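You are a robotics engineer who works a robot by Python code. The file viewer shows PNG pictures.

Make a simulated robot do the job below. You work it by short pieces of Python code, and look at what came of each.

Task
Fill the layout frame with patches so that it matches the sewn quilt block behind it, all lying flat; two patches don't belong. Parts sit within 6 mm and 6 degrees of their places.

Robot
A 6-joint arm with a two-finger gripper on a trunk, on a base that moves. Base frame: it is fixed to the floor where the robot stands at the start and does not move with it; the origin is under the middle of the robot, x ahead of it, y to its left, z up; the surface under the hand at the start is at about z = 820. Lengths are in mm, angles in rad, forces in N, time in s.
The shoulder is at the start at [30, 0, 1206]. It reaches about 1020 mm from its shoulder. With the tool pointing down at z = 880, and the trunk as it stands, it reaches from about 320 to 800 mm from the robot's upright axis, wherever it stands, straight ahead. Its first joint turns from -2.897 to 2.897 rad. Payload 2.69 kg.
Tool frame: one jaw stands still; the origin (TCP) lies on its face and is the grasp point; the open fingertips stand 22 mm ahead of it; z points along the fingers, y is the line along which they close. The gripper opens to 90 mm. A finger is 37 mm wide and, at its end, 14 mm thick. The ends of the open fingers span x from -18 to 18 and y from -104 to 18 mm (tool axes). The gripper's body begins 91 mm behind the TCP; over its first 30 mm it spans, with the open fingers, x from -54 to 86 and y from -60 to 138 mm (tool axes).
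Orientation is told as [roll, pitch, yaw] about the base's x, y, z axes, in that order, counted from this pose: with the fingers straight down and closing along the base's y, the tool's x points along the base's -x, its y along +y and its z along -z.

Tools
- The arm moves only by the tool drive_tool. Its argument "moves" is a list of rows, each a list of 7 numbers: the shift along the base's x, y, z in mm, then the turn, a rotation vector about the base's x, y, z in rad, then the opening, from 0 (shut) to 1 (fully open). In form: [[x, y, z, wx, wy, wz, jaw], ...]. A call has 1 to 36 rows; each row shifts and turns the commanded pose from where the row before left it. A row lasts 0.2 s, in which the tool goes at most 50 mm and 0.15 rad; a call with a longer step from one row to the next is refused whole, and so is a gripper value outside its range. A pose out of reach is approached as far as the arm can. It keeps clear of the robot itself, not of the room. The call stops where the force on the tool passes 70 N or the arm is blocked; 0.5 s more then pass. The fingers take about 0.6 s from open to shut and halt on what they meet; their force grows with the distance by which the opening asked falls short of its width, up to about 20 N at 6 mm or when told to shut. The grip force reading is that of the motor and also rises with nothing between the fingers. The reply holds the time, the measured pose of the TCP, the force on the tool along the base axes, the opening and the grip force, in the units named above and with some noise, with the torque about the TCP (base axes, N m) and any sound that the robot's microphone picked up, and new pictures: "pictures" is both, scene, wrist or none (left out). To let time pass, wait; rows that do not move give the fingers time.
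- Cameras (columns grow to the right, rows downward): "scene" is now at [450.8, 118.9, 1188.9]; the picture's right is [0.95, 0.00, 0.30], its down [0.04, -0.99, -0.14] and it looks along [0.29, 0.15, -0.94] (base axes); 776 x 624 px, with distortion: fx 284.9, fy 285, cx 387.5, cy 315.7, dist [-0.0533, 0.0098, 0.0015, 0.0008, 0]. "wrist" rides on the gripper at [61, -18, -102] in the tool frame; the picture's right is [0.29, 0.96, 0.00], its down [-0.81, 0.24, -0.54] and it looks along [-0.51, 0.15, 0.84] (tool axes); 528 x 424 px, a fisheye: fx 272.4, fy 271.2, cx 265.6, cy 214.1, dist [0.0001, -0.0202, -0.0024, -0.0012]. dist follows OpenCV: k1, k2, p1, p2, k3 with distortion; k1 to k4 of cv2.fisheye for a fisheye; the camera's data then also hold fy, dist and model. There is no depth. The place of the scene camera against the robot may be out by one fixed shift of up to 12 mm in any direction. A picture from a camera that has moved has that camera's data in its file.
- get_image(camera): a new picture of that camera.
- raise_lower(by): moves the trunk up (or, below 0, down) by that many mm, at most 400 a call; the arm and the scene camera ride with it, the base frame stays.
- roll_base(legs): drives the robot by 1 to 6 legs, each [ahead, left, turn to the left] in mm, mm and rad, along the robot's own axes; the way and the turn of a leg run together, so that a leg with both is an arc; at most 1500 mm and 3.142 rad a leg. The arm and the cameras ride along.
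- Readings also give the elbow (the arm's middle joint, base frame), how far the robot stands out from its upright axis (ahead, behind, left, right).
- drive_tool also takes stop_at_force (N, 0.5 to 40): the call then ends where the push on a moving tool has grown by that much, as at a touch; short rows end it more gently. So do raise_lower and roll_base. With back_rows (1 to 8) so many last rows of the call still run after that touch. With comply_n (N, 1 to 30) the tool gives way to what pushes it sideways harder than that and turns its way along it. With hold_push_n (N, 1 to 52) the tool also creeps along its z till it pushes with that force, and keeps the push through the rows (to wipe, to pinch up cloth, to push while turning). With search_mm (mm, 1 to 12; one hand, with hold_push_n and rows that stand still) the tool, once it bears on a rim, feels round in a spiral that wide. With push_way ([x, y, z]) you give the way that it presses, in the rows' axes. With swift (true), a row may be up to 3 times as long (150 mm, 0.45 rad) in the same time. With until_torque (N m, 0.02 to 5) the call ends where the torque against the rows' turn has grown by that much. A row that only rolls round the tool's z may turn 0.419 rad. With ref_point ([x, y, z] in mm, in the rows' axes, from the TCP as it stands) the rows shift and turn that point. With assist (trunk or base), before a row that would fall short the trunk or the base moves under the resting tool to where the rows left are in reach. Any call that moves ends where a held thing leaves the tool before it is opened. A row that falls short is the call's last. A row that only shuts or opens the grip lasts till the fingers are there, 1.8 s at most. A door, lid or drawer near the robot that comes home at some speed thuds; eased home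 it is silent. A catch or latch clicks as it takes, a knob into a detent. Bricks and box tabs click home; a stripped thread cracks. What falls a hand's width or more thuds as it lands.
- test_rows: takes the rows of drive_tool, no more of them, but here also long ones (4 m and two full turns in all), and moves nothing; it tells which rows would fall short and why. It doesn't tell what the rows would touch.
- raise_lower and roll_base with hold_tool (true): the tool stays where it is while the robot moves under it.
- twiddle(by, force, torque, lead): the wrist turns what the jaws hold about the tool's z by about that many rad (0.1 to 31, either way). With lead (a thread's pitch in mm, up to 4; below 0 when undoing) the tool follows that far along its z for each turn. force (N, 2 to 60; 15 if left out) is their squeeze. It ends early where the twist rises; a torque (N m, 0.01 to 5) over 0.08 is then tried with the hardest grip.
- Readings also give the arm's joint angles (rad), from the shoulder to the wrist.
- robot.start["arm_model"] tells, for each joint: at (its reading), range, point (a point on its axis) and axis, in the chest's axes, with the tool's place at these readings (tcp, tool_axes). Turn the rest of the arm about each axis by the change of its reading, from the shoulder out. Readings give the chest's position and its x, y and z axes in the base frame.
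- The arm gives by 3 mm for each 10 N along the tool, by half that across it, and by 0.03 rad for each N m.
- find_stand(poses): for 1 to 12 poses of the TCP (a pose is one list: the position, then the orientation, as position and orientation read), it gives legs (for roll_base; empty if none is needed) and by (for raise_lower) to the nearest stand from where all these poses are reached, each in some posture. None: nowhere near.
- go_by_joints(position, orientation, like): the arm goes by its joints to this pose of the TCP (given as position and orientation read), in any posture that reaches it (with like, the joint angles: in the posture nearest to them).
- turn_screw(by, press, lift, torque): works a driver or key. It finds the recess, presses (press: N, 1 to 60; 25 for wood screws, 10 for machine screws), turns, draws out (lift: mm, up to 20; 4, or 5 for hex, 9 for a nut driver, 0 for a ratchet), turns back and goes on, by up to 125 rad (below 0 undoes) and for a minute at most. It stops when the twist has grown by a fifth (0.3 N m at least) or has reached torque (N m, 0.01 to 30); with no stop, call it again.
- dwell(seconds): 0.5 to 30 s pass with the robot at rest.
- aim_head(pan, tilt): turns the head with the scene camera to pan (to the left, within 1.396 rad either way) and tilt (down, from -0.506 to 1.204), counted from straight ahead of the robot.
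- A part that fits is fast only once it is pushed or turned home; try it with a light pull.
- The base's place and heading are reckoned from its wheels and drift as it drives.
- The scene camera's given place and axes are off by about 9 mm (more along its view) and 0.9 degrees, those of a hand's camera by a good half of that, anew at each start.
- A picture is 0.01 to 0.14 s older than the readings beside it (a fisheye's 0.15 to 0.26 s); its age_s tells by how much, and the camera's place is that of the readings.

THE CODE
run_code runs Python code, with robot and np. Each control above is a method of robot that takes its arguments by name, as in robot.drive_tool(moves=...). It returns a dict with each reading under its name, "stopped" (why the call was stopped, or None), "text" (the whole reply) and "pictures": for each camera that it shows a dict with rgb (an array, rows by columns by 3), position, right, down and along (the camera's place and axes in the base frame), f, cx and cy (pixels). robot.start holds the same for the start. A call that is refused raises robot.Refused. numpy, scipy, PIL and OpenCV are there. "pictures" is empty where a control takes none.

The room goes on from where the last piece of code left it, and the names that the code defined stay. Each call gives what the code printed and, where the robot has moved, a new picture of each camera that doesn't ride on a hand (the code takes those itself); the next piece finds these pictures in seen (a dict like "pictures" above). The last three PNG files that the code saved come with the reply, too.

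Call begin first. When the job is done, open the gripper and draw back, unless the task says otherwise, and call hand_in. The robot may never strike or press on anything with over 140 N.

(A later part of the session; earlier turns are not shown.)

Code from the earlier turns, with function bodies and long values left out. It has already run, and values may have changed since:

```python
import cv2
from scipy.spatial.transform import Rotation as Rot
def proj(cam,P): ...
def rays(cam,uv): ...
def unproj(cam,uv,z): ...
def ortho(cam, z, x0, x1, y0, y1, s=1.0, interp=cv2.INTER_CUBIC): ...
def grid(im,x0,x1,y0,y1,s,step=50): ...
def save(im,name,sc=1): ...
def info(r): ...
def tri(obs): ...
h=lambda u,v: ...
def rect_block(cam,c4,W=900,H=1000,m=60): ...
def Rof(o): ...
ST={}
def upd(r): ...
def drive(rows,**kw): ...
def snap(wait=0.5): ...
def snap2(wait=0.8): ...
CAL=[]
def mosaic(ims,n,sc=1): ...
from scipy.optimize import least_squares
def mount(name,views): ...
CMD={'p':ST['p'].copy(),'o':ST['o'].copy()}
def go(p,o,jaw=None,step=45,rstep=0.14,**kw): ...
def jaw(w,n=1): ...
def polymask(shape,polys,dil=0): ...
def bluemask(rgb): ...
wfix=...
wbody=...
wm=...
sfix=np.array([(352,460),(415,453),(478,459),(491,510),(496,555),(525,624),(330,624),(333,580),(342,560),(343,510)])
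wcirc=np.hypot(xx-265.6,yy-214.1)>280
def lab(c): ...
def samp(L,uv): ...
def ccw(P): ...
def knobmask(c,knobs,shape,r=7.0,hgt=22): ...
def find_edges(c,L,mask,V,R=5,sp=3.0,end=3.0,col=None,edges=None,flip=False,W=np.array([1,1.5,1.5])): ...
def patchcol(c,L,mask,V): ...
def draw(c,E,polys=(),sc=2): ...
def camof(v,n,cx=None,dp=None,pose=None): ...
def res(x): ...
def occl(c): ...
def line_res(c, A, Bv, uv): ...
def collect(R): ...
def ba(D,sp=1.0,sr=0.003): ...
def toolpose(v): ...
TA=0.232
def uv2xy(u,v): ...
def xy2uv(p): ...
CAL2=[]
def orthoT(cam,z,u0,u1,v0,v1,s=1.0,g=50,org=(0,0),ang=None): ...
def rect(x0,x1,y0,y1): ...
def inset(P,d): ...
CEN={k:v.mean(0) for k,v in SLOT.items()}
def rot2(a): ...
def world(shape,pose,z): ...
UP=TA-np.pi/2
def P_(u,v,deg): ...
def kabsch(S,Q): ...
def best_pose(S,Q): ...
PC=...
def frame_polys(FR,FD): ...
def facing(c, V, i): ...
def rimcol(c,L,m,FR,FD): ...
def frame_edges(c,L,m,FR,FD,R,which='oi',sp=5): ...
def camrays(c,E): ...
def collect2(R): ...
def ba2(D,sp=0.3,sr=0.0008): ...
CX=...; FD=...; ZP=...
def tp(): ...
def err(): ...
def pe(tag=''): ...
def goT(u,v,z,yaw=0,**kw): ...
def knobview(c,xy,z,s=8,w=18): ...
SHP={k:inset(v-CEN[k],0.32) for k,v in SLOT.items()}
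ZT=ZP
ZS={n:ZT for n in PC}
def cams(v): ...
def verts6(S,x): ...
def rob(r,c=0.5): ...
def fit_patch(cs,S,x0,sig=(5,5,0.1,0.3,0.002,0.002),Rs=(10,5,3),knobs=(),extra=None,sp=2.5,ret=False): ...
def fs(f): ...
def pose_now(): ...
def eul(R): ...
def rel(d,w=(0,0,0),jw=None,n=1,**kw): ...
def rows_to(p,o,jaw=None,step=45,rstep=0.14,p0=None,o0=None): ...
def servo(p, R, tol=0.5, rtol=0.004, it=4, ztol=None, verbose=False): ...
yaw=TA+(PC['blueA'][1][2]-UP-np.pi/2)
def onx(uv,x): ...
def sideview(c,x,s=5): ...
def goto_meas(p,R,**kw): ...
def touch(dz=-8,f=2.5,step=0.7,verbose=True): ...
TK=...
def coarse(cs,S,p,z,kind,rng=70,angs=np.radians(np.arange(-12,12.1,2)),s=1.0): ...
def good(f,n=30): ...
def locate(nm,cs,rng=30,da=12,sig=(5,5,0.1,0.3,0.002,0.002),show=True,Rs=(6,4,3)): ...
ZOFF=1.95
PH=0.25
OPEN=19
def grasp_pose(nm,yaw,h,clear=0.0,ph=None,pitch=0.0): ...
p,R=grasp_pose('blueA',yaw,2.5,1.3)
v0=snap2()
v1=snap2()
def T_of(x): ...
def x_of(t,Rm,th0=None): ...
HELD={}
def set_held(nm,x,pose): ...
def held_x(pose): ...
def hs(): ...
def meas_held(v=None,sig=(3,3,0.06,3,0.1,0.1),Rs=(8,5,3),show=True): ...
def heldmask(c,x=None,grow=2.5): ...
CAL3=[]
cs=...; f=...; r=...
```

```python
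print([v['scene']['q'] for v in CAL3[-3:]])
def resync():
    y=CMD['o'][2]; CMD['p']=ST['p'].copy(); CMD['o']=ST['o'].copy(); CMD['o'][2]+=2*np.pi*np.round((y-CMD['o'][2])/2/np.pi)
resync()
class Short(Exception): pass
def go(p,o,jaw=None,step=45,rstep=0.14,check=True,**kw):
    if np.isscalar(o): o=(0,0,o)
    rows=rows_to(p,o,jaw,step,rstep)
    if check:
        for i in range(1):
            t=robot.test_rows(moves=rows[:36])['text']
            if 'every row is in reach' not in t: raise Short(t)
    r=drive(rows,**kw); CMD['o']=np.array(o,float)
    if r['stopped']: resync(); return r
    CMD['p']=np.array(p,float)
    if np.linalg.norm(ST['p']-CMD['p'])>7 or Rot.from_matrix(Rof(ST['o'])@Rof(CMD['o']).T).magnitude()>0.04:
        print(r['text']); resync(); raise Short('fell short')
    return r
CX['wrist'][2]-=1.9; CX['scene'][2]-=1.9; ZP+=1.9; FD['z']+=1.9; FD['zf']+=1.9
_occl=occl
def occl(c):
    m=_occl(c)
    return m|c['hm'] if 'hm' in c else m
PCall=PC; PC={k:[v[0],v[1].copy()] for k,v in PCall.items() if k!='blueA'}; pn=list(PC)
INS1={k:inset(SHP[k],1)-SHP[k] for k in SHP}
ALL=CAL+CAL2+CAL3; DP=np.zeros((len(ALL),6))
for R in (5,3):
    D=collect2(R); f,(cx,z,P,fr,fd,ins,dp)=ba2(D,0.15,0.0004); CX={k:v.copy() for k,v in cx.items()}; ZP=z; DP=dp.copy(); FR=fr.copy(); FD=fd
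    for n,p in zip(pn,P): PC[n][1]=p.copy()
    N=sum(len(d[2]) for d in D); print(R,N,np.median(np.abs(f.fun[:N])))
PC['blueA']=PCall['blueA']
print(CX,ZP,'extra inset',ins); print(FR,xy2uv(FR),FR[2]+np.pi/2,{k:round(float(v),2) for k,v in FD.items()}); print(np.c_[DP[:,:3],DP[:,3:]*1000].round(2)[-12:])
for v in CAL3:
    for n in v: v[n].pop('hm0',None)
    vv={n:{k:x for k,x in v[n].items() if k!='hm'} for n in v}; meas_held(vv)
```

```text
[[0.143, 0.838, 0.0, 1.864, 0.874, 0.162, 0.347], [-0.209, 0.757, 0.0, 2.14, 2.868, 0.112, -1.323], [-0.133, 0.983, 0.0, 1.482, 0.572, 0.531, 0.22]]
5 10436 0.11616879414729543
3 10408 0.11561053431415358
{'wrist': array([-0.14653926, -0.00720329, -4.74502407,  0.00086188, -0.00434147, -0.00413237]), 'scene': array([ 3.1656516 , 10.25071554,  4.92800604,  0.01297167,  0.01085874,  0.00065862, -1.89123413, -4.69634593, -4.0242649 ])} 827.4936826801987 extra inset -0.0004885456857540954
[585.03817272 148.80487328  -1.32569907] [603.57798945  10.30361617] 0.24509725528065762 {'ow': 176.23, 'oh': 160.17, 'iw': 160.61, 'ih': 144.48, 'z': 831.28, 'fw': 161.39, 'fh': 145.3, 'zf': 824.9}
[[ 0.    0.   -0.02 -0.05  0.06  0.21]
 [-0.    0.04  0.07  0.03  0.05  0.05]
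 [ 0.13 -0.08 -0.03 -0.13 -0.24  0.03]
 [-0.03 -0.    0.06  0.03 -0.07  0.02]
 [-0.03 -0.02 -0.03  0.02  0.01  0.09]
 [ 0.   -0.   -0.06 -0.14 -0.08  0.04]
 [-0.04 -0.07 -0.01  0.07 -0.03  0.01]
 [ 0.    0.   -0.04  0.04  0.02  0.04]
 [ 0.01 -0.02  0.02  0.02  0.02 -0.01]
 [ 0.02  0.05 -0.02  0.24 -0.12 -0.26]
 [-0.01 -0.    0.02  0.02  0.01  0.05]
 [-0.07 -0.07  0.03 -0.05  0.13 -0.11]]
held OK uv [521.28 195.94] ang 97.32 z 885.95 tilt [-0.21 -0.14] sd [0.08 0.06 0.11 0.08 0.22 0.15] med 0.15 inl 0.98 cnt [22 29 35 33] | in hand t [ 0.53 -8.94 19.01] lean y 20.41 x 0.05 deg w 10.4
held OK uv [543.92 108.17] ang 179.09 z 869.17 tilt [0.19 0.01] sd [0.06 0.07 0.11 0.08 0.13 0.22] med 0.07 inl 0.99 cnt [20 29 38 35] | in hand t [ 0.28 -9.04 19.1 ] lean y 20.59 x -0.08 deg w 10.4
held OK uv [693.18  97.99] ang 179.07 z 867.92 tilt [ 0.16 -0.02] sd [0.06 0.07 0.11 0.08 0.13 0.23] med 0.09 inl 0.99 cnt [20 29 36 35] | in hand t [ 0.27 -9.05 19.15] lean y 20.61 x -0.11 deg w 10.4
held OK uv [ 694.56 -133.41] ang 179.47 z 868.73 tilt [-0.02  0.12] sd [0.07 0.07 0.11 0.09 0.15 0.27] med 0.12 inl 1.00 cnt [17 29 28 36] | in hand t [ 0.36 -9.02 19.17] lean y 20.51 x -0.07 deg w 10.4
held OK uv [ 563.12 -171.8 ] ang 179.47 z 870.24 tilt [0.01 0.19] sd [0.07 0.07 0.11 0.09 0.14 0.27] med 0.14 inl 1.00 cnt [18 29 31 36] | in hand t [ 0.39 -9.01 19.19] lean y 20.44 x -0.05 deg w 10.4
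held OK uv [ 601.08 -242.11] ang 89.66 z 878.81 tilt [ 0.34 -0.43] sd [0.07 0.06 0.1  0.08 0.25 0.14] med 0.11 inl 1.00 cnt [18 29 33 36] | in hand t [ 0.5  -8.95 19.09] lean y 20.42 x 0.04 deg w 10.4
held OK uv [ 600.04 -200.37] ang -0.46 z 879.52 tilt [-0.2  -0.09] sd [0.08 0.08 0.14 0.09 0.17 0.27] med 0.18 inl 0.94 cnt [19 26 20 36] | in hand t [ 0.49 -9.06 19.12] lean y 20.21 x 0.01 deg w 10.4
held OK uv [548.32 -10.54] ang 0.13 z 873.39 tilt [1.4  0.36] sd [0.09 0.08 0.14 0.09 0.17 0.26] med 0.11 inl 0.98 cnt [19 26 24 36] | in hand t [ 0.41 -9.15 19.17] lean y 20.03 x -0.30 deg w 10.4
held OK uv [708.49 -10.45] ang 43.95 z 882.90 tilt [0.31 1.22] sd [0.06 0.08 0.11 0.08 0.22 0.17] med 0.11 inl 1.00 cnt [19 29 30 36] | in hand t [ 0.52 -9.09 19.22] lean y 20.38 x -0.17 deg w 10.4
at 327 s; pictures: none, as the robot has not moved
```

```python
ZT=ZP; ZF=ZT+5.0; ZOFF=0.4; ZS={n:ZT for n in PC}; PLACED={}
IW,IH=160.55,144.5
def toF(p): return np.r_[rot2(-FR[2])@(p[:2]-FR[:2]),p[2]-FR[2]]
def fromF(q): return np.r_[rot2(FR[2])@q[:2]+FR[:2],q[2]+FR[2]]
def polyF(nm): return world(SHP[PC[nm][0]],toF(PC[nm][1]),0)[:,:2]
def normals(P):
    d=np.roll(P,-1,0)-P; d/=np.linalg.norm(d,axis=1,keepdims=True); return np.c_[d[:,1],-d[:,0]]
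def sep(S,pos,Q):
    ax=np.r_[normals(Q),-normals(S)]
    return (pos@ax.T+(S@ax.T).min(0)-(Q@ax.T).max(0)).max(-1)
def clearance(S,pos,skip=None,detail=False):
    c={'L':pos[...,0]+S[:,0].min()+IW,'R':IW-pos[...,0]-S[:,0].max(),'B':pos[...,1]+S[:,1].min()+IH,'T':IH-pos[...,1]-S[:,1].max()}
    for sl,nm in PLACED.items():
        if nm!=skip: c[sl]=sep(S,pos,polyF(nm))
    if detail: return {k:round(float(v),2) for k,v in c.items() if v<7}
    return np.min(list(c.values()),0)
def plan(slot,dr,g=0.2,skip=None,push=2.2,emax=1.8):
    S=SHP[slot]; a=np.arange(-7,7.01,0.1); G=np.stack(np.meshgrid(a,a),-1).reshape(-1,2); c=clearance(S,CEN[slot]+G,skip)
    des=np.array(dr,float)*push; gg=min(g,c[np.abs(G).max(1)<4.5].max()-0.02)
    cost=((G-des)**2).sum(1)+1e4*np.clip(gg-c,0,9); t=G[np.argmin(cost)]
    e=G[np.argmax(np.minimum(c,emax)-0.04*np.linalg.norm(G-t,axis=1))]
    print('plan',slot,'target',t.round(2),clearance(S,CEN[slot]+t,skip,True),'entry',e.round(2),clearance(S,CEN[slot]+e,skip,True))
    return t,e
def tool_for(pose,z):
    t,Rm=T_of(np.r_[pose,z,0,0]); R=Rm@HELD['R'].T; return t-R@HELD['t'],R
def eul_near(R,y0):
    o=eul(R); o[2]+=2*np.pi*np.round((y0-o[2])/2/np.pi); return o
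def fit_frame(cs,R=3,sig=(1,1,0.005),show=True):
    x=FR.copy()
    for Rr in ([R] if R<=3 else [R,4,3]):
        D=[]
        for c in cs:
            m=c['m']|(heldmask(c) if HELD else False)|knobmask(c,[np.r_[p[:2],ZS[k]] for k,(t,p) in PC.items() if k!=HELD.get('nm')],c['m'].shape,r=6.5,hgt=13)
            fe=frame_edges(c,c['L'],m,x,FD,Rr,'o' if len(PLACED) else 'oi',sp=4)
            for w,E in fe.items():
                E=[e for e in E if e[5]>0.6]
                if E: D.append((c,w,np.array([e[0] for e in E]),rays(c,np.array([e[2] for e in E]))))
        if not D: print('frame not seen'); return None
        def raw(x):
            F=frame_polys(x,FD); r=[]
            for c,w,i,d in D:
                V=F[w]; nr=np.cross(V[i]-c['position'],V[(i+1)%4]-c['position']); nr/=np.linalg.norm(nr,axis=1,keepdims=True); r.append((d*nr).sum(1)*c['f'])
            return np.concatenate(r)
        f=least_squares(lambda x:np.r_[rob(raw(x),max(.5,Rr/5))/0.8,(x-FR)/sig],x,x_scale=[1,1,.005]); x=f.x
    r=raw(x); cnt=np.bincount(np.concatenate([d[2] for d in D])[np.abs(r)<0.8],minlength=4)
    if show: print('frame shift',toF(x)[:2].round(2),'deg %.3f'%np.degrees(x[2]-FR[2]),'med %.2f'%np.median(np.abs(r)),cnt)
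    return x
def slot_pose(slot,off,flip): return fromF(np.r_[CEN[slot]+off,np.pi*flip])
def hover(slot,dr,ywant=np.pi/2,zt=880,**kw):
    nm=HELD['nm']; t,e=plan(slot,dr,skip=nm,**kw); best=None
    for flip in ((0,) if len(SHP[slot])==3 else (0,1)):
        p,R=tool_for(slot_pose(slot,e,flip),zt); o=eul_near(R,TA+ywant)
        if best is None or abs(o[2]-TA-ywant)<best[0]: best=(abs(o[2]-TA-ywant),flip,p,o)
    _,flip,p,o=best; JOB.update(slot=slot,dr=dr,t=t,e=e,flip=flip,kw=kw)
    go(p,o); p,R=tool_for(slot_pose(slot,e,flip),ZF+16); goto_meas(p,R)
    f,cs=meas_held(sig=(1,1,0.02,1,0.03,0.03),Rs=(4,3)); fit_frame(cs); return f,cs
JOB={}
def heldF(pose=None):
    x=held_x(pose or tp()); q=toF(x[:3]); q[:2]-=CEN[JOB['slot']]; q[2]=(q[2]+np.pi/2)%np.pi-np.pi/2
    return np.r_[q[:2],np.degrees(q[2]),x[3]-ZF,np.degrees(x[4:])].round(2)
def view_slot(cs,slot,z=None,w=90,s=4):
    ims=[]
    for c in cs:
        im=orthoT(c,ZF if z is None else z,-w*.8,w*.8,-w,w,s,0,org=fromF(np.r_[CEN[slot],0])[:2],ang=FR[2]+np.pi/2); ims.append(im)
    return mosaic(ims,2)
go(np.r_[uv2xy(640,0),905],(0.35,0,TA+0.5))
f,cs=hover('sky1',(-1,1)); print(heldF())
save(view_slot(cs,'sky1'),'o.png')
```

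```text
plan sky1 target [-0.6  0.6] {'L': 0.27, 'T': 0.22} entry [ 1. -1.] {'L': 1.87, 'T': 1.82}
Traceback (most recent call last):
  File "code39", line 68, in <module>
    f,cs=hover('sky1',(-1,1)); print(heldF())
         ~~~~~^^^^^^^^^^^^^^^
  File "code39", line 56, in hover
    go(p,o); p,R=tool_for(slot_pose(slot,e,flip),ZF+16); goto_meas(p,R)
    ~~^^^^^
  File "code38", line 13, in go
    if 'every row is in reach' not in t: raise Short(t)
                                         ^^^^^^^^^^^^^^
Short: would fall short: row 8 (row 8: the arm is stretched; short by 4.0 mm and 0.017 rad; the last pose is in reach with the trunk moved by -50.0 mm; with assist the robot looks for a place from which the rows are in reach)
at 329 s; pictures: scene
```

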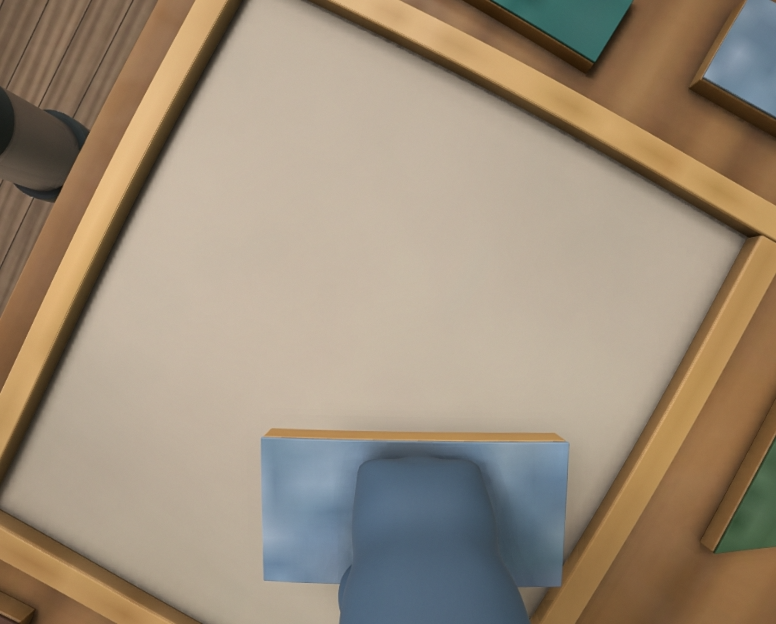

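```python
def rereg(x):
    global FR
    d=x[2]-FR[2]
    for k in PC: PC[k][1]=np.r_[rot2(d)@(PC[k][1][:2]-FR[:2])+x[:2],PC[k][1][2]+d]
    FR=x.copy()
def base_to(u,v):
    b=ST['r']['robot x, y, heading']; d=rot2(-b[2])@(uv2xy(u,v)-b[:2])
    r=upd(robot.roll_base(legs=[[float(d[0]),float(d[1]),float(-b[2])]])); resync(); info(r); b=r['robot x, y, heading']; print('base',xy2uv(b).round(1),b[2]); return r
go(np.r_[uv2xy(540,0),930],(0.35,0,TA+0.5))
base_to(140,60)
go(np.r_[uv2xy(600,40),990],(0.1,0,TA))
cs=cams(snap2()); x=fit_frame(cs,R=12,sig=(10,10,0.03))
c=cs[1]; F=frame_polys(x,FD); save(draw(c,[],[F['o'],F['i']]),'s.png')
```

```text
stopped None; time 332.0; position [650.9, 214.8, 925.9]; orientation [0.351, 0.005, 0.739]; ft_force [-0.2, -0.1, 1.0]; grip_width 10.4; grasp_force 19.7; 
base [139.6  58. ] 0.004
frame shift [-0.58  1.2 ] deg 0.014 med 0.07 [104  55  78 141]
at 334 s; pictures: scene, s.png
```

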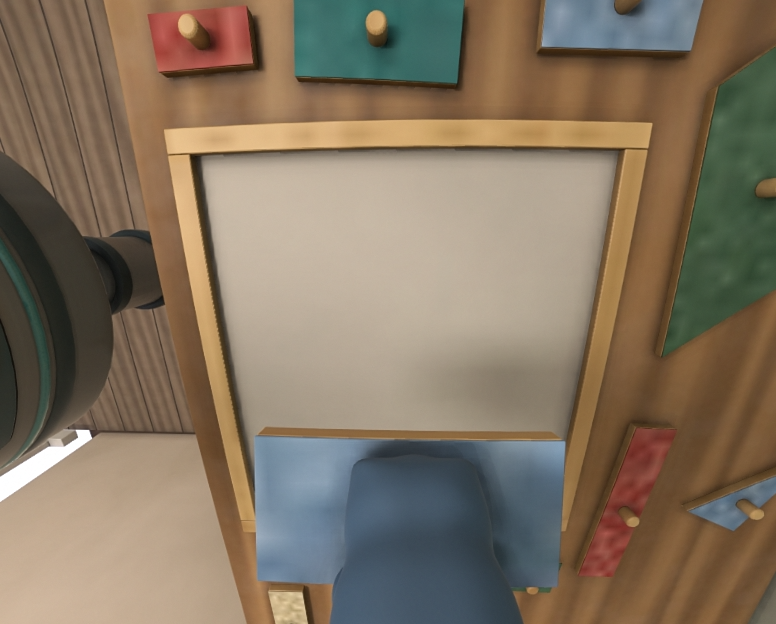

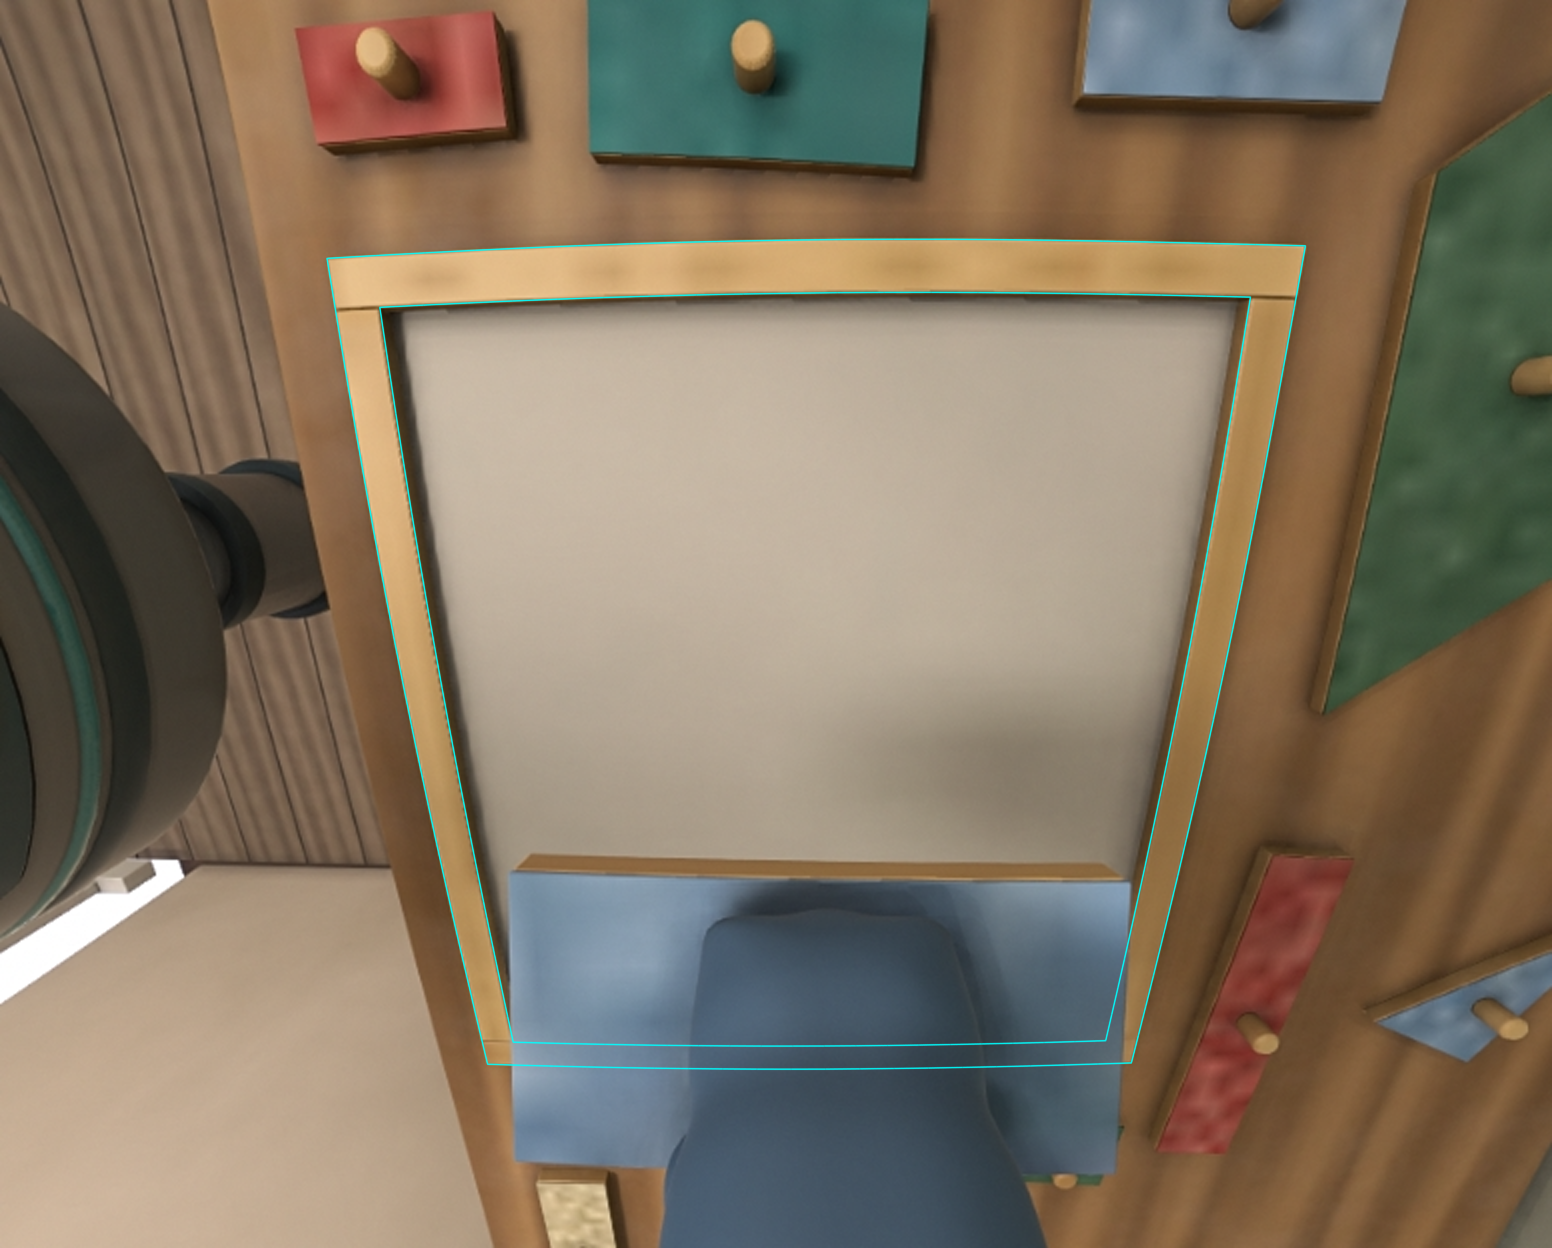

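```python
rereg(x)
go(np.r_[uv2xy(640,40),920],(0.35,0,TA+0.8))
f,cs=hover('sky1',(-1,1)); print(heldF())
save(view_slot(cs,'sky1'),'o.png')
```

```text
plan sky1 target [-0.6  0.6] {'L': 0.27, 'T': 0.22} entry [ 1. -1.] {'L': 1.87, 'T': 1.82}
held OK uv [720.78 122.17] ang 180.88 z 848.78 tilt [-0.11 -0.11] sd [0.06 0.07 0.11 0.08 0.13 0.22] med 0.07 inl 0.99 cnt [20 29 37 35] | in hand t [ 0.49 -9.09 19.3 ] lean y 20.82 x -0.20 deg w 10.4
frame shift [-0.01  0.08] deg 0.022 med 0.06 [ 0  0 32 84]
[ 2.28 -2.51  0.12 16.29 -0.11 -0.11]
at 340 s; pictures: scene, o.png
```

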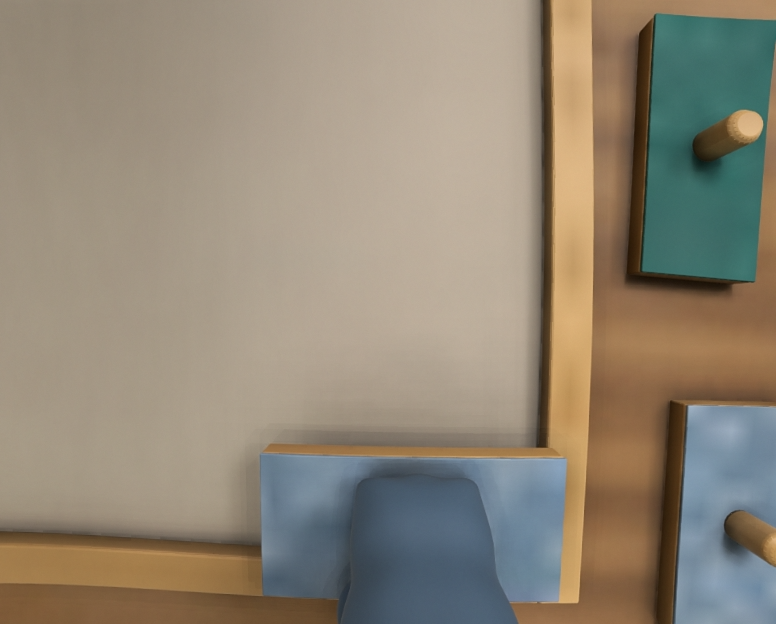

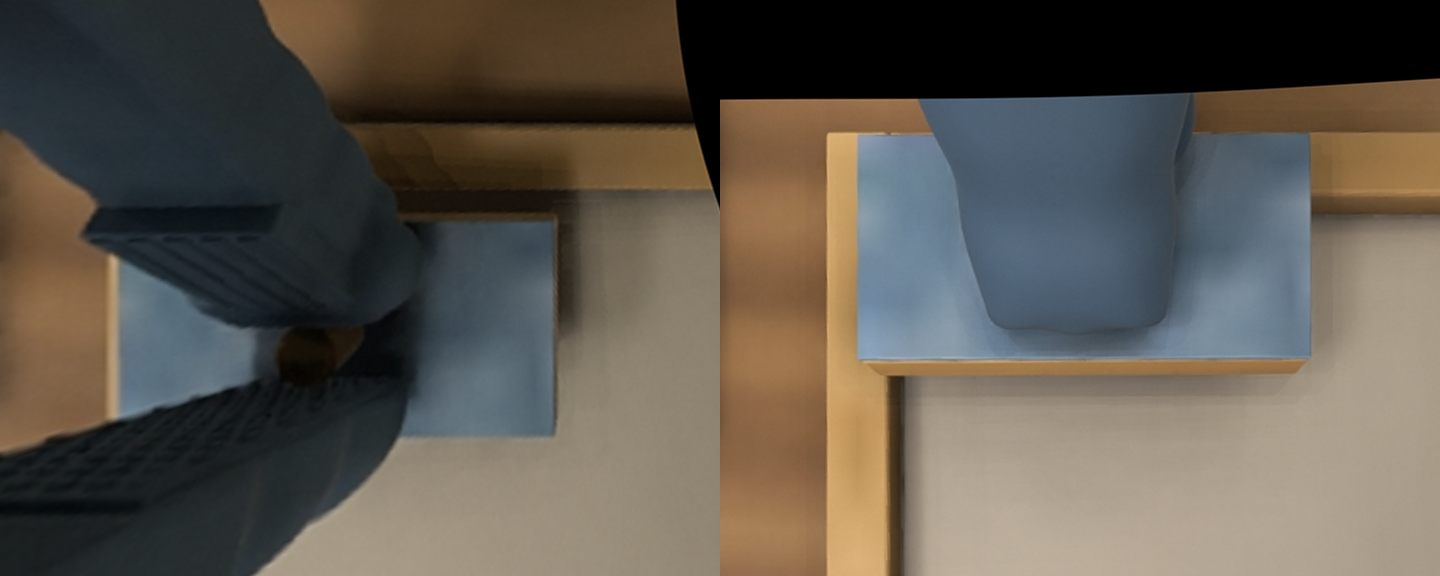

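```python
def pservo(off,dz,tol=0.35,ztol=0.6,ytol=0.004,ttol=0.012,it=6,verbose=True,gain=0.8,**kw):
    X=slot_pose(JOB['slot'],off,JOB['flip']); t,Rm=T_of(np.r_[X,ZF+dz,0,0])
    for k in range(it+1):
        q,Q=pose_now(); tc=q+Q@HELD['t']; e=t-tc; w=Rot.from_matrix(Rm@(Q@HELD['R']).T).as_rotvec()
        if verbose: print('   ',heldF((q,Q)),ST['r']['mean force'])
        eF=rot2(-FR[2])@e[:2]
        if (np.abs(eF).max()<tol and abs(e[2])<ztol and abs(w[2])<ytol and np.linalg.norm(w[:2])<ttol) or k==it: break
        if np.linalg.norm(w[:2])<ttol*0.7: w[:2]=0
        if abs(w[2])<ytol*0.7: w[2]=0
        g=1.0 if np.linalg.norm(e)>2.5 else gain; w=w*g
        d=e*g+np.cross(w,q-tc)
        if np.linalg.norm(d)<0.7 and np.linalg.norm(w)<0.002 and k>0: d=d*min(0.7/np.linalg.norm(d),2)
        r=rel(d,w,**kw)
        if r['stopped']: return False
    return k<it or (np.abs(eF).max()<tol*1.5 and abs(e[2])<ztol*1.5)
def lower(dz=2.2):
    q,Q=pose_now(); z=(q+Q@HELD['t'])[2]; d=ZF+dz-z
    r=rel((0,0,d),n=max(2,int(abs(d)/1.5)),stop_at_force=3); return not r['stopped']
print(pservo(JOB['e'],10.5,tol=0.6,ztol=1.2))
ok=lower(); print(ok,heldF())
if ok: print(pservo(JOB['t'],2.2))
f,cs=meas_held(sig=(1,1,0.02,1,0.03,0.03),Rs=(4,3)); fit_frame(cs); print(heldF())
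save(view_slot(cs,'sky1',ZF+2),'o.png')
```

```text
[ 2.19 -2.48  0.12 16.3  -0.11 -0.11] [-0.15, 0.28, -0.43]
    [ 0.06 -0.7   0.12 11.   -0.1  -0.12] [0.48, 0.14, -0.54]
    [ 0.43 -0.49  0.12 10.5  -0.11 -0.11] [0.22, -0.33, 0.15]
True
True [ 0.69  0.11  0.12  1.47 -0.11 -0.08]
    [ 1.14  0.34  0.12  0.89 -0.11 -0.1 ] [-0.23, -0.1, -0.39]
    [-0.47  0.46  0.11  2.5  -0.1  -0.11] [-0.41, 0.12, -0.02]
True
held OK uv [723.67 124.93] ang 180.83 z 835.00 tilt [-0.11 -0.02] sd [0.06 0.07 0.11 0.08 0.13 0.23] med 0.08 inl 0.99 cnt [19 29 37 35] | in hand t [ 0.52 -9.04 19.31] lean y 20.72 x -0.18 deg w 10.4
frame shift [-0.05  0.03] deg 0.015 med 0.07 [ 0  0 15 89]
[-0.44  0.41  0.06  2.51 -0.11 -0.02]
at 347 s; pictures: scene, o.png
```

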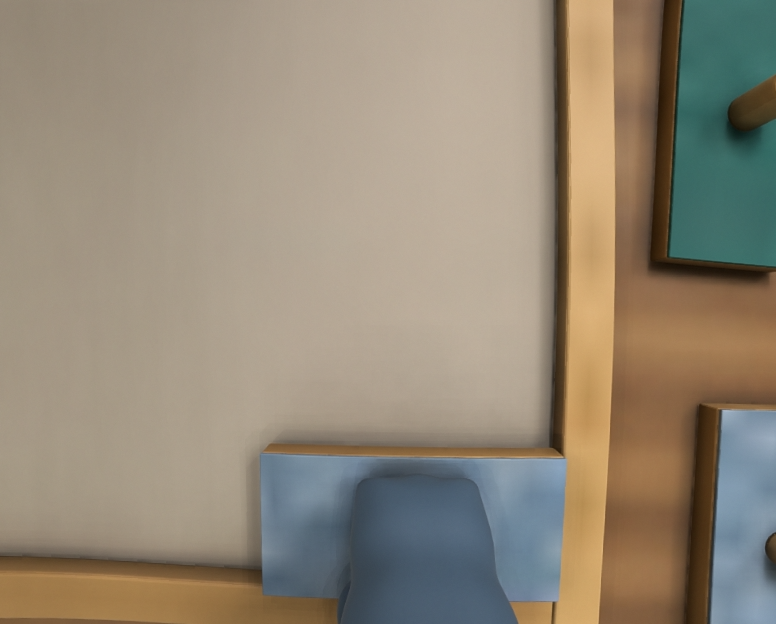

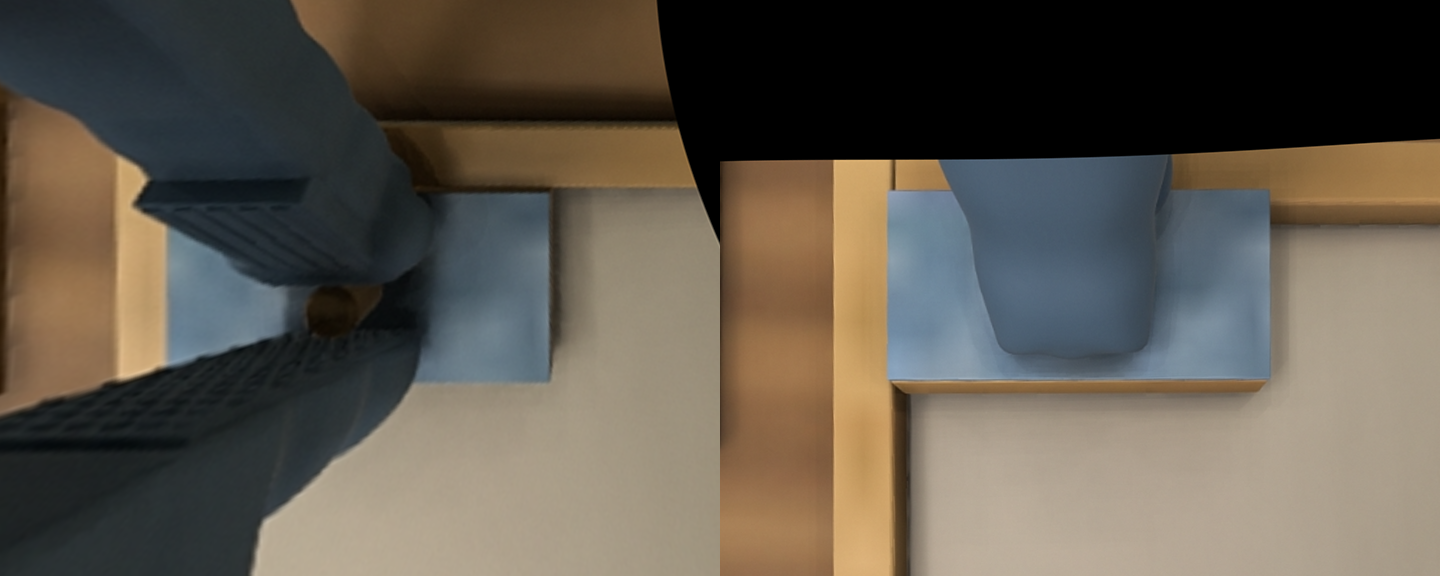

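```python
def report(nm,slot):
    q=toF(PC[nm][1]); off=q[:2]-CEN[slot]; a=(q[2]+np.pi/2)%np.pi-np.pi/2
    cl={'L':polyF(nm)[:,0].min()+IW,'R':IW-polyF(nm)[:,0].max(),'B':polyF(nm)[:,1].min()+IH,'T':IH-polyF(nm)[:,1].max()}
    for sl,k in PLACED.items():
        if k!=nm: cl[sl]=sep(polyF(nm),np.zeros(2),polyF(k))
    print('>>',slot,'off',off.round(2),'deg %.2f'%np.degrees(a),{k:round(float(v),2) for k,v in cl.items() if v<6})
def release(w=15):
    nm=HELD['nm']; x=held_x(tp()); r=jaw(w,1); upd(robot.dwell(seconds=0.5)); print('open',r['grip_width'],ST['r']['mean force'],heldF())
    PC[nm][1]=x[:3].copy(); ZS[nm]=ZF; PLACED[JOB['slot']]=nm; HELD.clear()
    rel((0,0,6),n=2); rel((0,0,22),jw=OPEN)
    cs=cams(snap2()); f=locate(nm,cs,0,sig=(2,2,0.05,1.5,0.03,0.03),Rs=(5,3)); fit_frame(cs); report(nm,JOB['slot']); return f,cs
f,cs=release()
save(view_slot(cs,'sky1'),'o.png')
```

```text
open 14.4 [-0.08, -0.15, -0.18] [-0.56  0.65  0.06  2.14  0.31  0.17]
blueA OK q 0.00 uv [723.99 125.28] ang 180.70 z 832.48 tilt [-0.02 -0.27] sd [0.05 0.07 0.1  0.11 0.19 0.3 ] med 0.10 inl 0.99 cnt [20 25 74 35] moved 0.47
frame shift [0.09 0.06] deg 0.016 med 0.06 [ 0  0 43 99]
>> sky1 off [-0.79  0.73] deg -0.07 {'L': 0.06, 'T': 0.03}
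at 351 s; pictures: scene, o.png
```

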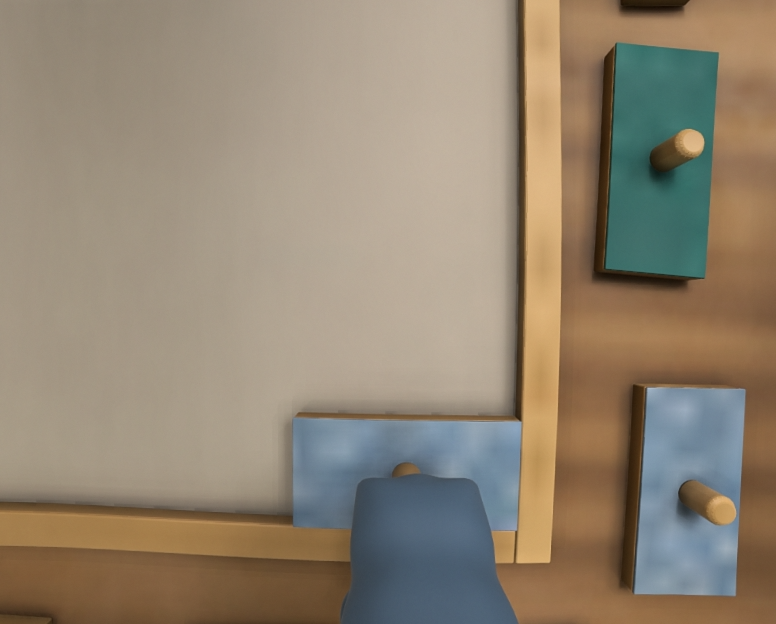

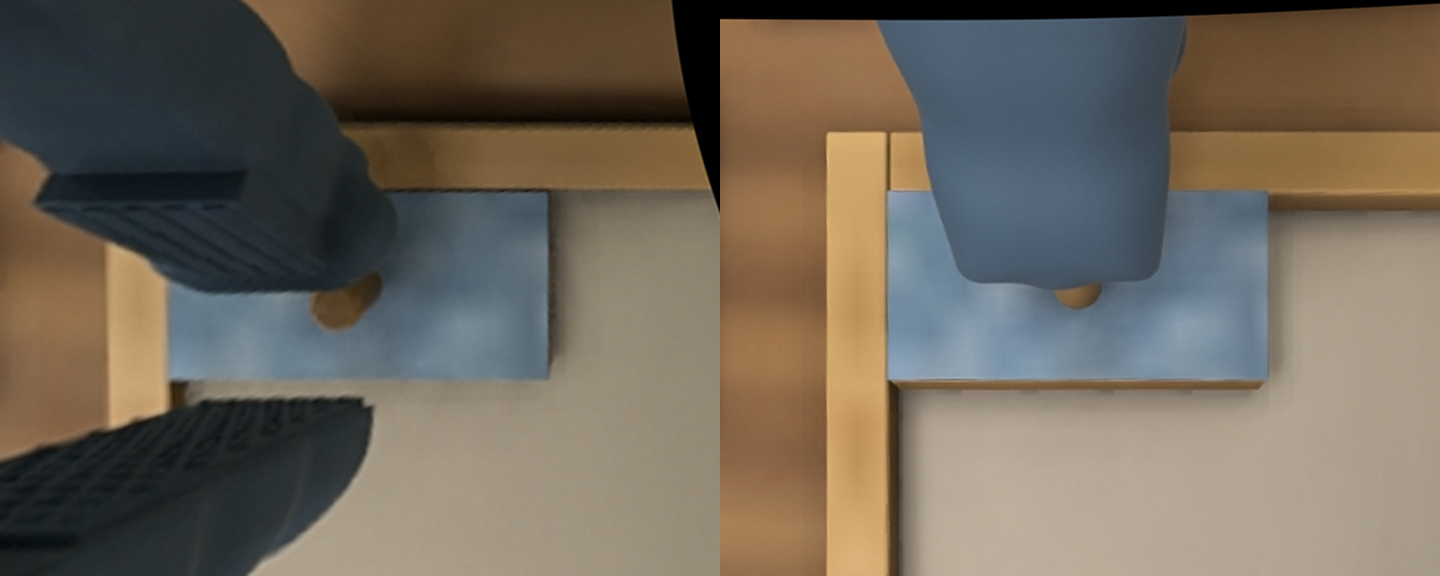

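```python
def yaw_for(nm,want,mod=np.pi,base=np.pi/2):
    # tool yaw that closes along the patch's own y (base=pi/2) or x (base=0), nearest to TA+want
    y=TA+(PC[nm][1][2]-UP)+base; return y+mod*np.round((TA+want-y)/mod)
def grasp(nm,yaw,ph=None,pitch=0.0,rng=60):
    cs=cams(snap2()); f=locate(nm,cs,rng); assert f,'not found'
    gp=lambda h,c:grasp_pose(nm,yaw,h,c,ph,pitch)
    p,R=gp(30,2.0); q,Q=tp()
    if np.linalg.norm((p-q)[:2])>5:
        goto_meas(p,R); cs=cams(snap2()); f=locate(nm,cs,15); assert f,'not found'
    p,R=gp(15,1.8); goto_meas(p,R); servo(p,R,0.9,0.01,it=3)
    cs=cams(snap2(0.5)); f=locate(nm,cs,10,4,show=False); assert f,'not found low'
    p,R=gp(3,1.3); r=goto_meas(p,R,n=3,stop_at_force=4); assert not r['stopped'],'hit'; servo(p,R,0.9,0.01,it=2,ztol=1.5)
    p,st=touch(-6,verbose=False); q,Q=tp(); tipz=(q+22*Q[:,2])[2]-ZS[nm]
    r=jaw(0,1); w=r['grip_width']; print('tip height %.2f width %.1f force %.1f'%(tipz,w,r['grasp_force']))
    if not 8.5<w<13.5:
        rel((0,0,30)); jaw(OPEN,1); raise RuntimeError('no grip')
    x=np.r_[PC[nm][1],ZS[nm],0,0]; pose=tp(); set_held(nm,x,pose)
    # expected seat
    n=HELD['R'][:,2]; a=np.arctan2(n[1],-n[2]); HELD['R']=Rot.from_rotvec([0.35-a,0,0]).as_matrix()@HELD['R']; HELD['t']=np.r_[HELD['t'][0],-9.0,19.2] if pitch==0 else HELD['t']+[0,1,-1]
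    for sl,k in list(PLACED.items()):
        if k==nm: PLACED.pop(sl)
    rel((0,0,14),n=3); f,cs=meas_held(sig=(3,3,0.06,3,0.1,0.1),Rs=(10,6,4,3))
    return f,cs
def pick(nm,yaw,zt=893,ph=None,**kw):
    if CMD['p'][2]<zt-3: rel((0,0,zt-CMD['p'][2]))
    p,R=grasp_pose(nm,yaw,32,2,ph); o=(PH if ph is None else ph,0,yaw); go(np.r_[p[:2],zt],o,jaw=OPEN/90); go(p,o)
    return grasp(nm,yaw,ph,**kw)
def place(slot,dr,ywant=np.pi/2,zt=878,**kw):
    x=held_x(tp())
    if x[3]<zt-3: rel((0,0,zt-x[3]))
    f,cs=hover(slot,dr,ywant,zt,**kw); assert f,'held not seen'
    return insert()
def insert(dz=2.2,etol=0.6):
    pservo(JOB['e'],10.5,tol=etol,ztol=1.2,verbose=False,it=8); print('entry',heldF())
    if not lower(dz): print(heldF()); rel((0,0,8)); raise RuntimeError('blocked')
    print('down ',heldF())
    ok=pservo(JOB['t'],dz,verbose=False); print('home ',ok,heldF(),ST['r']['mean force'])
    return release()
f,cs=pick('brownR',yaw_for('brownR',np.pi/2))
save(draw(cs[0],f['E'][0] if f else [],[verts6(SHP['ch1'],held_x(tp()))]),'w.png')
```

```text
brownR BAD q 0.95 uv [ 519.68 -257.75] ang 0.74 z 827.57 tilt [-0.  0.] sd [1.41 4.85 4.05 0.25 0.11 0.11] med 0.12 inl 1.00 cnt [6 0 0 0] moved 53.18
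Traceback (most recent call last):
  File "code44", line 40, in <module>
    f,cs=pick('brownR',yaw_for('brownR',np.pi/2))
         ~~~~^^^^^^^^^^^^^^^^^^^^^^^^^^^^^^^^^^^^
  File "code44", line 28, in pick
    return grasp(nm,yaw,ph,**kw)
  File "code44", line 6, in grasp
    cs=cams(snap2()); f=locate(nm,cs,rng); assert f,'not found'
                                                  ^
AssertionError: not found
at 356 s; pictures: scene
```

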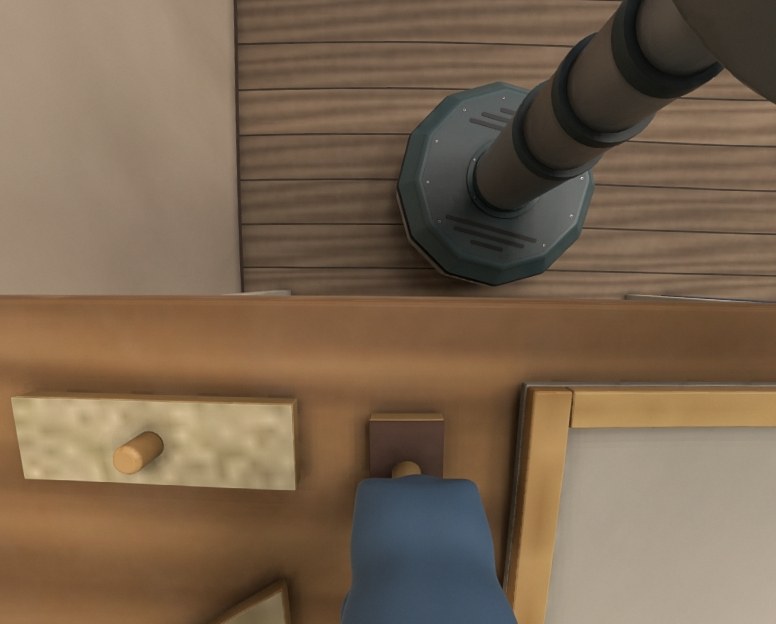

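```python
def locate(nm,cs,rng=30,da=12,sig=(5,5,0.1,0.3,0.002,0.002),show=True,Rs=(6,4,3)):
    t,p=PC[nm]; cand=[p]
    if rng:
        for rr in sorted({min(rng,12),rng}): cand.append(coarse(cs,SHP[t],p,ZS[nm],'green' if nm=='greenX' else TK[t],rr,np.radians(np.arange(-da,da+.1,1.5)))[0])
    kn=[np.r_[qq[:2],ZS[k]] for k,(tt,qq) in PC.items() if k!=nm and k!=HELD.get('nm') and np.linalg.norm(qq[:2]-p[:2])<140]
    F=[fit_patch(cs,SHP[t],np.r_[p1,ZS[nm],0,0],sig=sig,Rs=Rs,knobs=kn) for p1 in cand]
    f=max(F,key=lambda f:-1 if f is None else f['cnt'].sum()*f['inl']+1000*good(f)); ok=good(f)
    if show: print(nm,'OK' if ok else 'BAD',fs(f),'moved',None if f is None else np.linalg.norm(f['x'][:2]-p[:2]).round(2))
    if ok: PC[nm][1]=f['x'][:3].copy(); return f
    return None
f,cs=grasp('brownR',CMD['o'][2])
save(draw(cs[0],f['E'][0] if f else [],[verts6(SHP['ch1'],held_x(tp()))]),'w.png')
```

```text
brownR OK uv [ 486.07 -216.73] ang 1.10 z 827.32 tilt [-0.01 -0.  ] sd [0.1  0.1  0.35 0.17 0.11 0.11] med 0.15 inl 0.95 cnt [22 24  0 16] moved 0.22
tip height 0.55 width 10.2 force 20.4
held BAD uv [ 485.88 -216.07] ang 1.40 z 842.50 tilt [ 1.57 -5.65] sd [2.89 1.47 2.37 2.8  5.59 5.01] med 0.07 inl 1.00 cnt [0 6 0 0] | in hand t [-0.39 -9.   19.2 ] lean y 20.05 x -0.13 deg w 10.2
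at 368 s; pictures: scene, w.png
```

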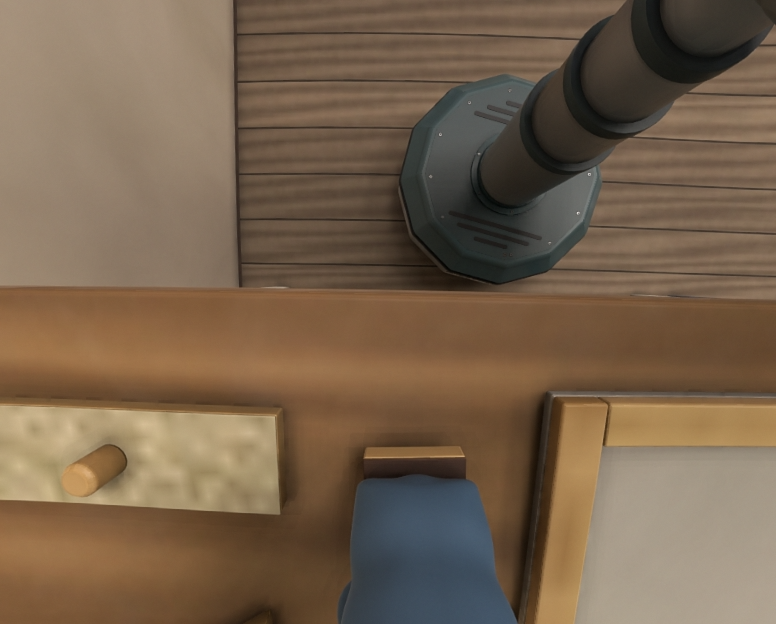

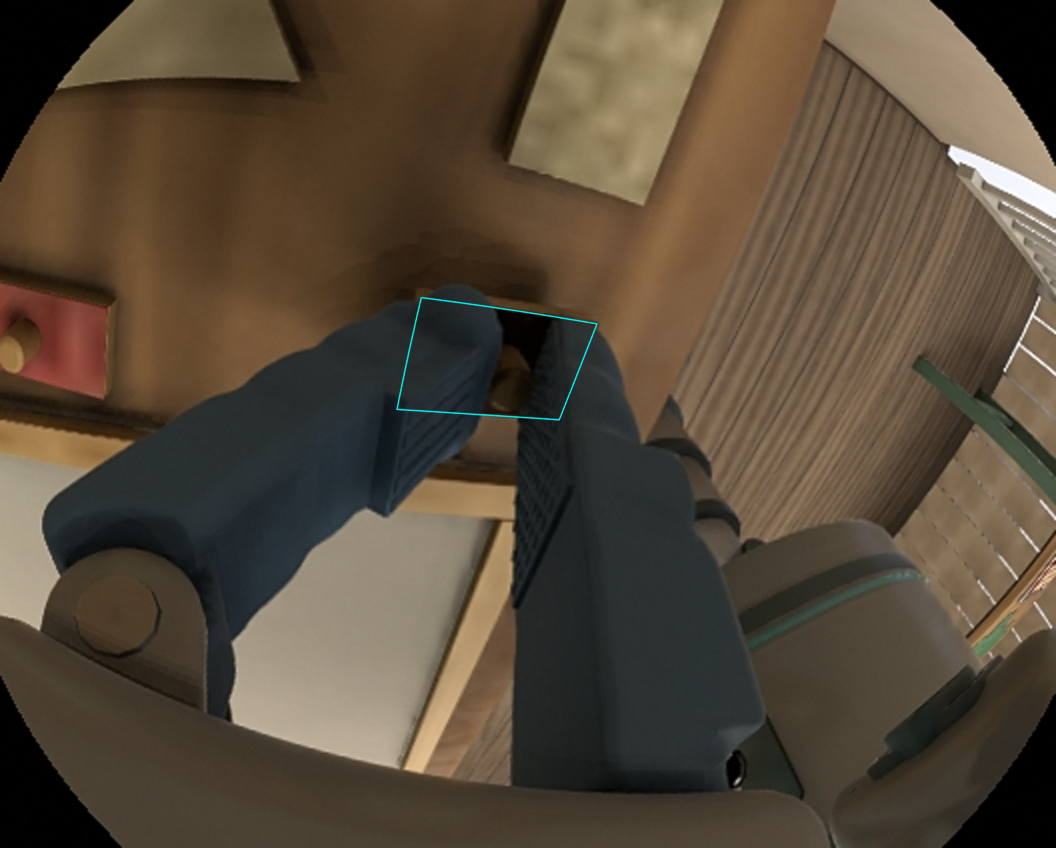

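```python
def patchcol(c,L,mask,V):
    cen=V.mean(0); rs=np.random.RandomState(0); w=rs.dirichlet(np.ones(len(V))*0.45,1500)@V; w=cen+(w-cen)*0.93
    u=proj(c,w); ok=(u[:,0]>3)&(u[:,1]>3)&(u[:,0]<mask.shape[1]-4)&(u[:,1]<mask.shape[0]-4)
    u=u[ok]
    if len(u): u=u[~mask[np.int32(u[:,1]),np.int32(u[:,0])]]
    return np.median(samp(L,u),0) if len(u)>25 else None
def _occl(c):
    if c['name']=='scene':
        reg=polymask((624,776),[sfix],30); L=lab(c); m=reg&(L[...,2]<1)&(L[...,1]<3)&(L[...,0]<50)
        m=cv2.dilate(cv2.morphologyEx(m.astype(np.uint8),cv2.MORPH_OPEN,np.ones((5,5),np.uint8)),np.ones((5,5),np.uint8))>0
    else:
        k=min(wm,key=lambda k:abs(k-c['jaw'])); m=polymask((424,528),[wfix,wbody,wm[k]],3 if abs(k-c['jaw'])<2.5 else 8)|wcirc
    m=m.copy(); m[:3]=m[-3:]=True; m[:,:3]=m[:,-3:]=True
    return m
def meas_held(v=None,sig=(3,3,0.06,3,0.1,0.1),Rs=(8,5,3),show=True):
    v=snap2() if v is None else v; cs=cams(v); pose=toolpose(v); x0=held_x(pose); t=PC[HELD['nm']][0]
    small=t in('ch1','ch2','w1','w2','w3')
    if small: sig=np.minimum(sig,(1.2,1.2,0.04,0.5,0.02,0.02))
    f=fit_patch(cs,SHP[t],x0,sig=sig,Rs=Rs,sp=1.2 if small else 2.5)
    ok=good(f) or (small and f is not None and f['inl']>0.7 and f['cnt'].sum()>=22 and f['sd'][:2].max()<0.6 and f['sd'][2]<0.012)
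    if ok: set_held(HELD['nm'],f['x'],pose)
    if show: print('held','OK' if ok else 'BAD',fs(f),'|',hs(),'w',v['wrist']['jaw'])
    LAST.update(f=f,cs=cs)
    return (f if ok else None),cs
LAST={}
def showheld(name='h.png'):
    cs=LAST['cs']; f=LAST['f']; V=verts6(SHP[PC[HELD['nm']][0]],f['x'])
    a=draw(cs[0],f['E'][0],[V],4)[240:1200,520:1600]; b=draw(cs[1],f['E'][1],[V],3)[1000:1872,700:1780]
    save(mosaic([a,b],2,0.8),name)
rel((0,0,25))
f,cs=meas_held(Rs=(6,4,3)); showheld()
```

```text
held OK uv [ 484.36 -215.65] ang 2.90 z 867.76 tilt [ 1.63 -5.05] sd [0.24 0.24 0.68 0.34 1.01 0.95] med 0.09 inl 0.88 cnt [23 15  0  4] | in hand t [-0.41 -8.58 19.11] lean y 19.68 x 0.22 deg w 10.2
at 370 s; pictures: scene, h.png
```

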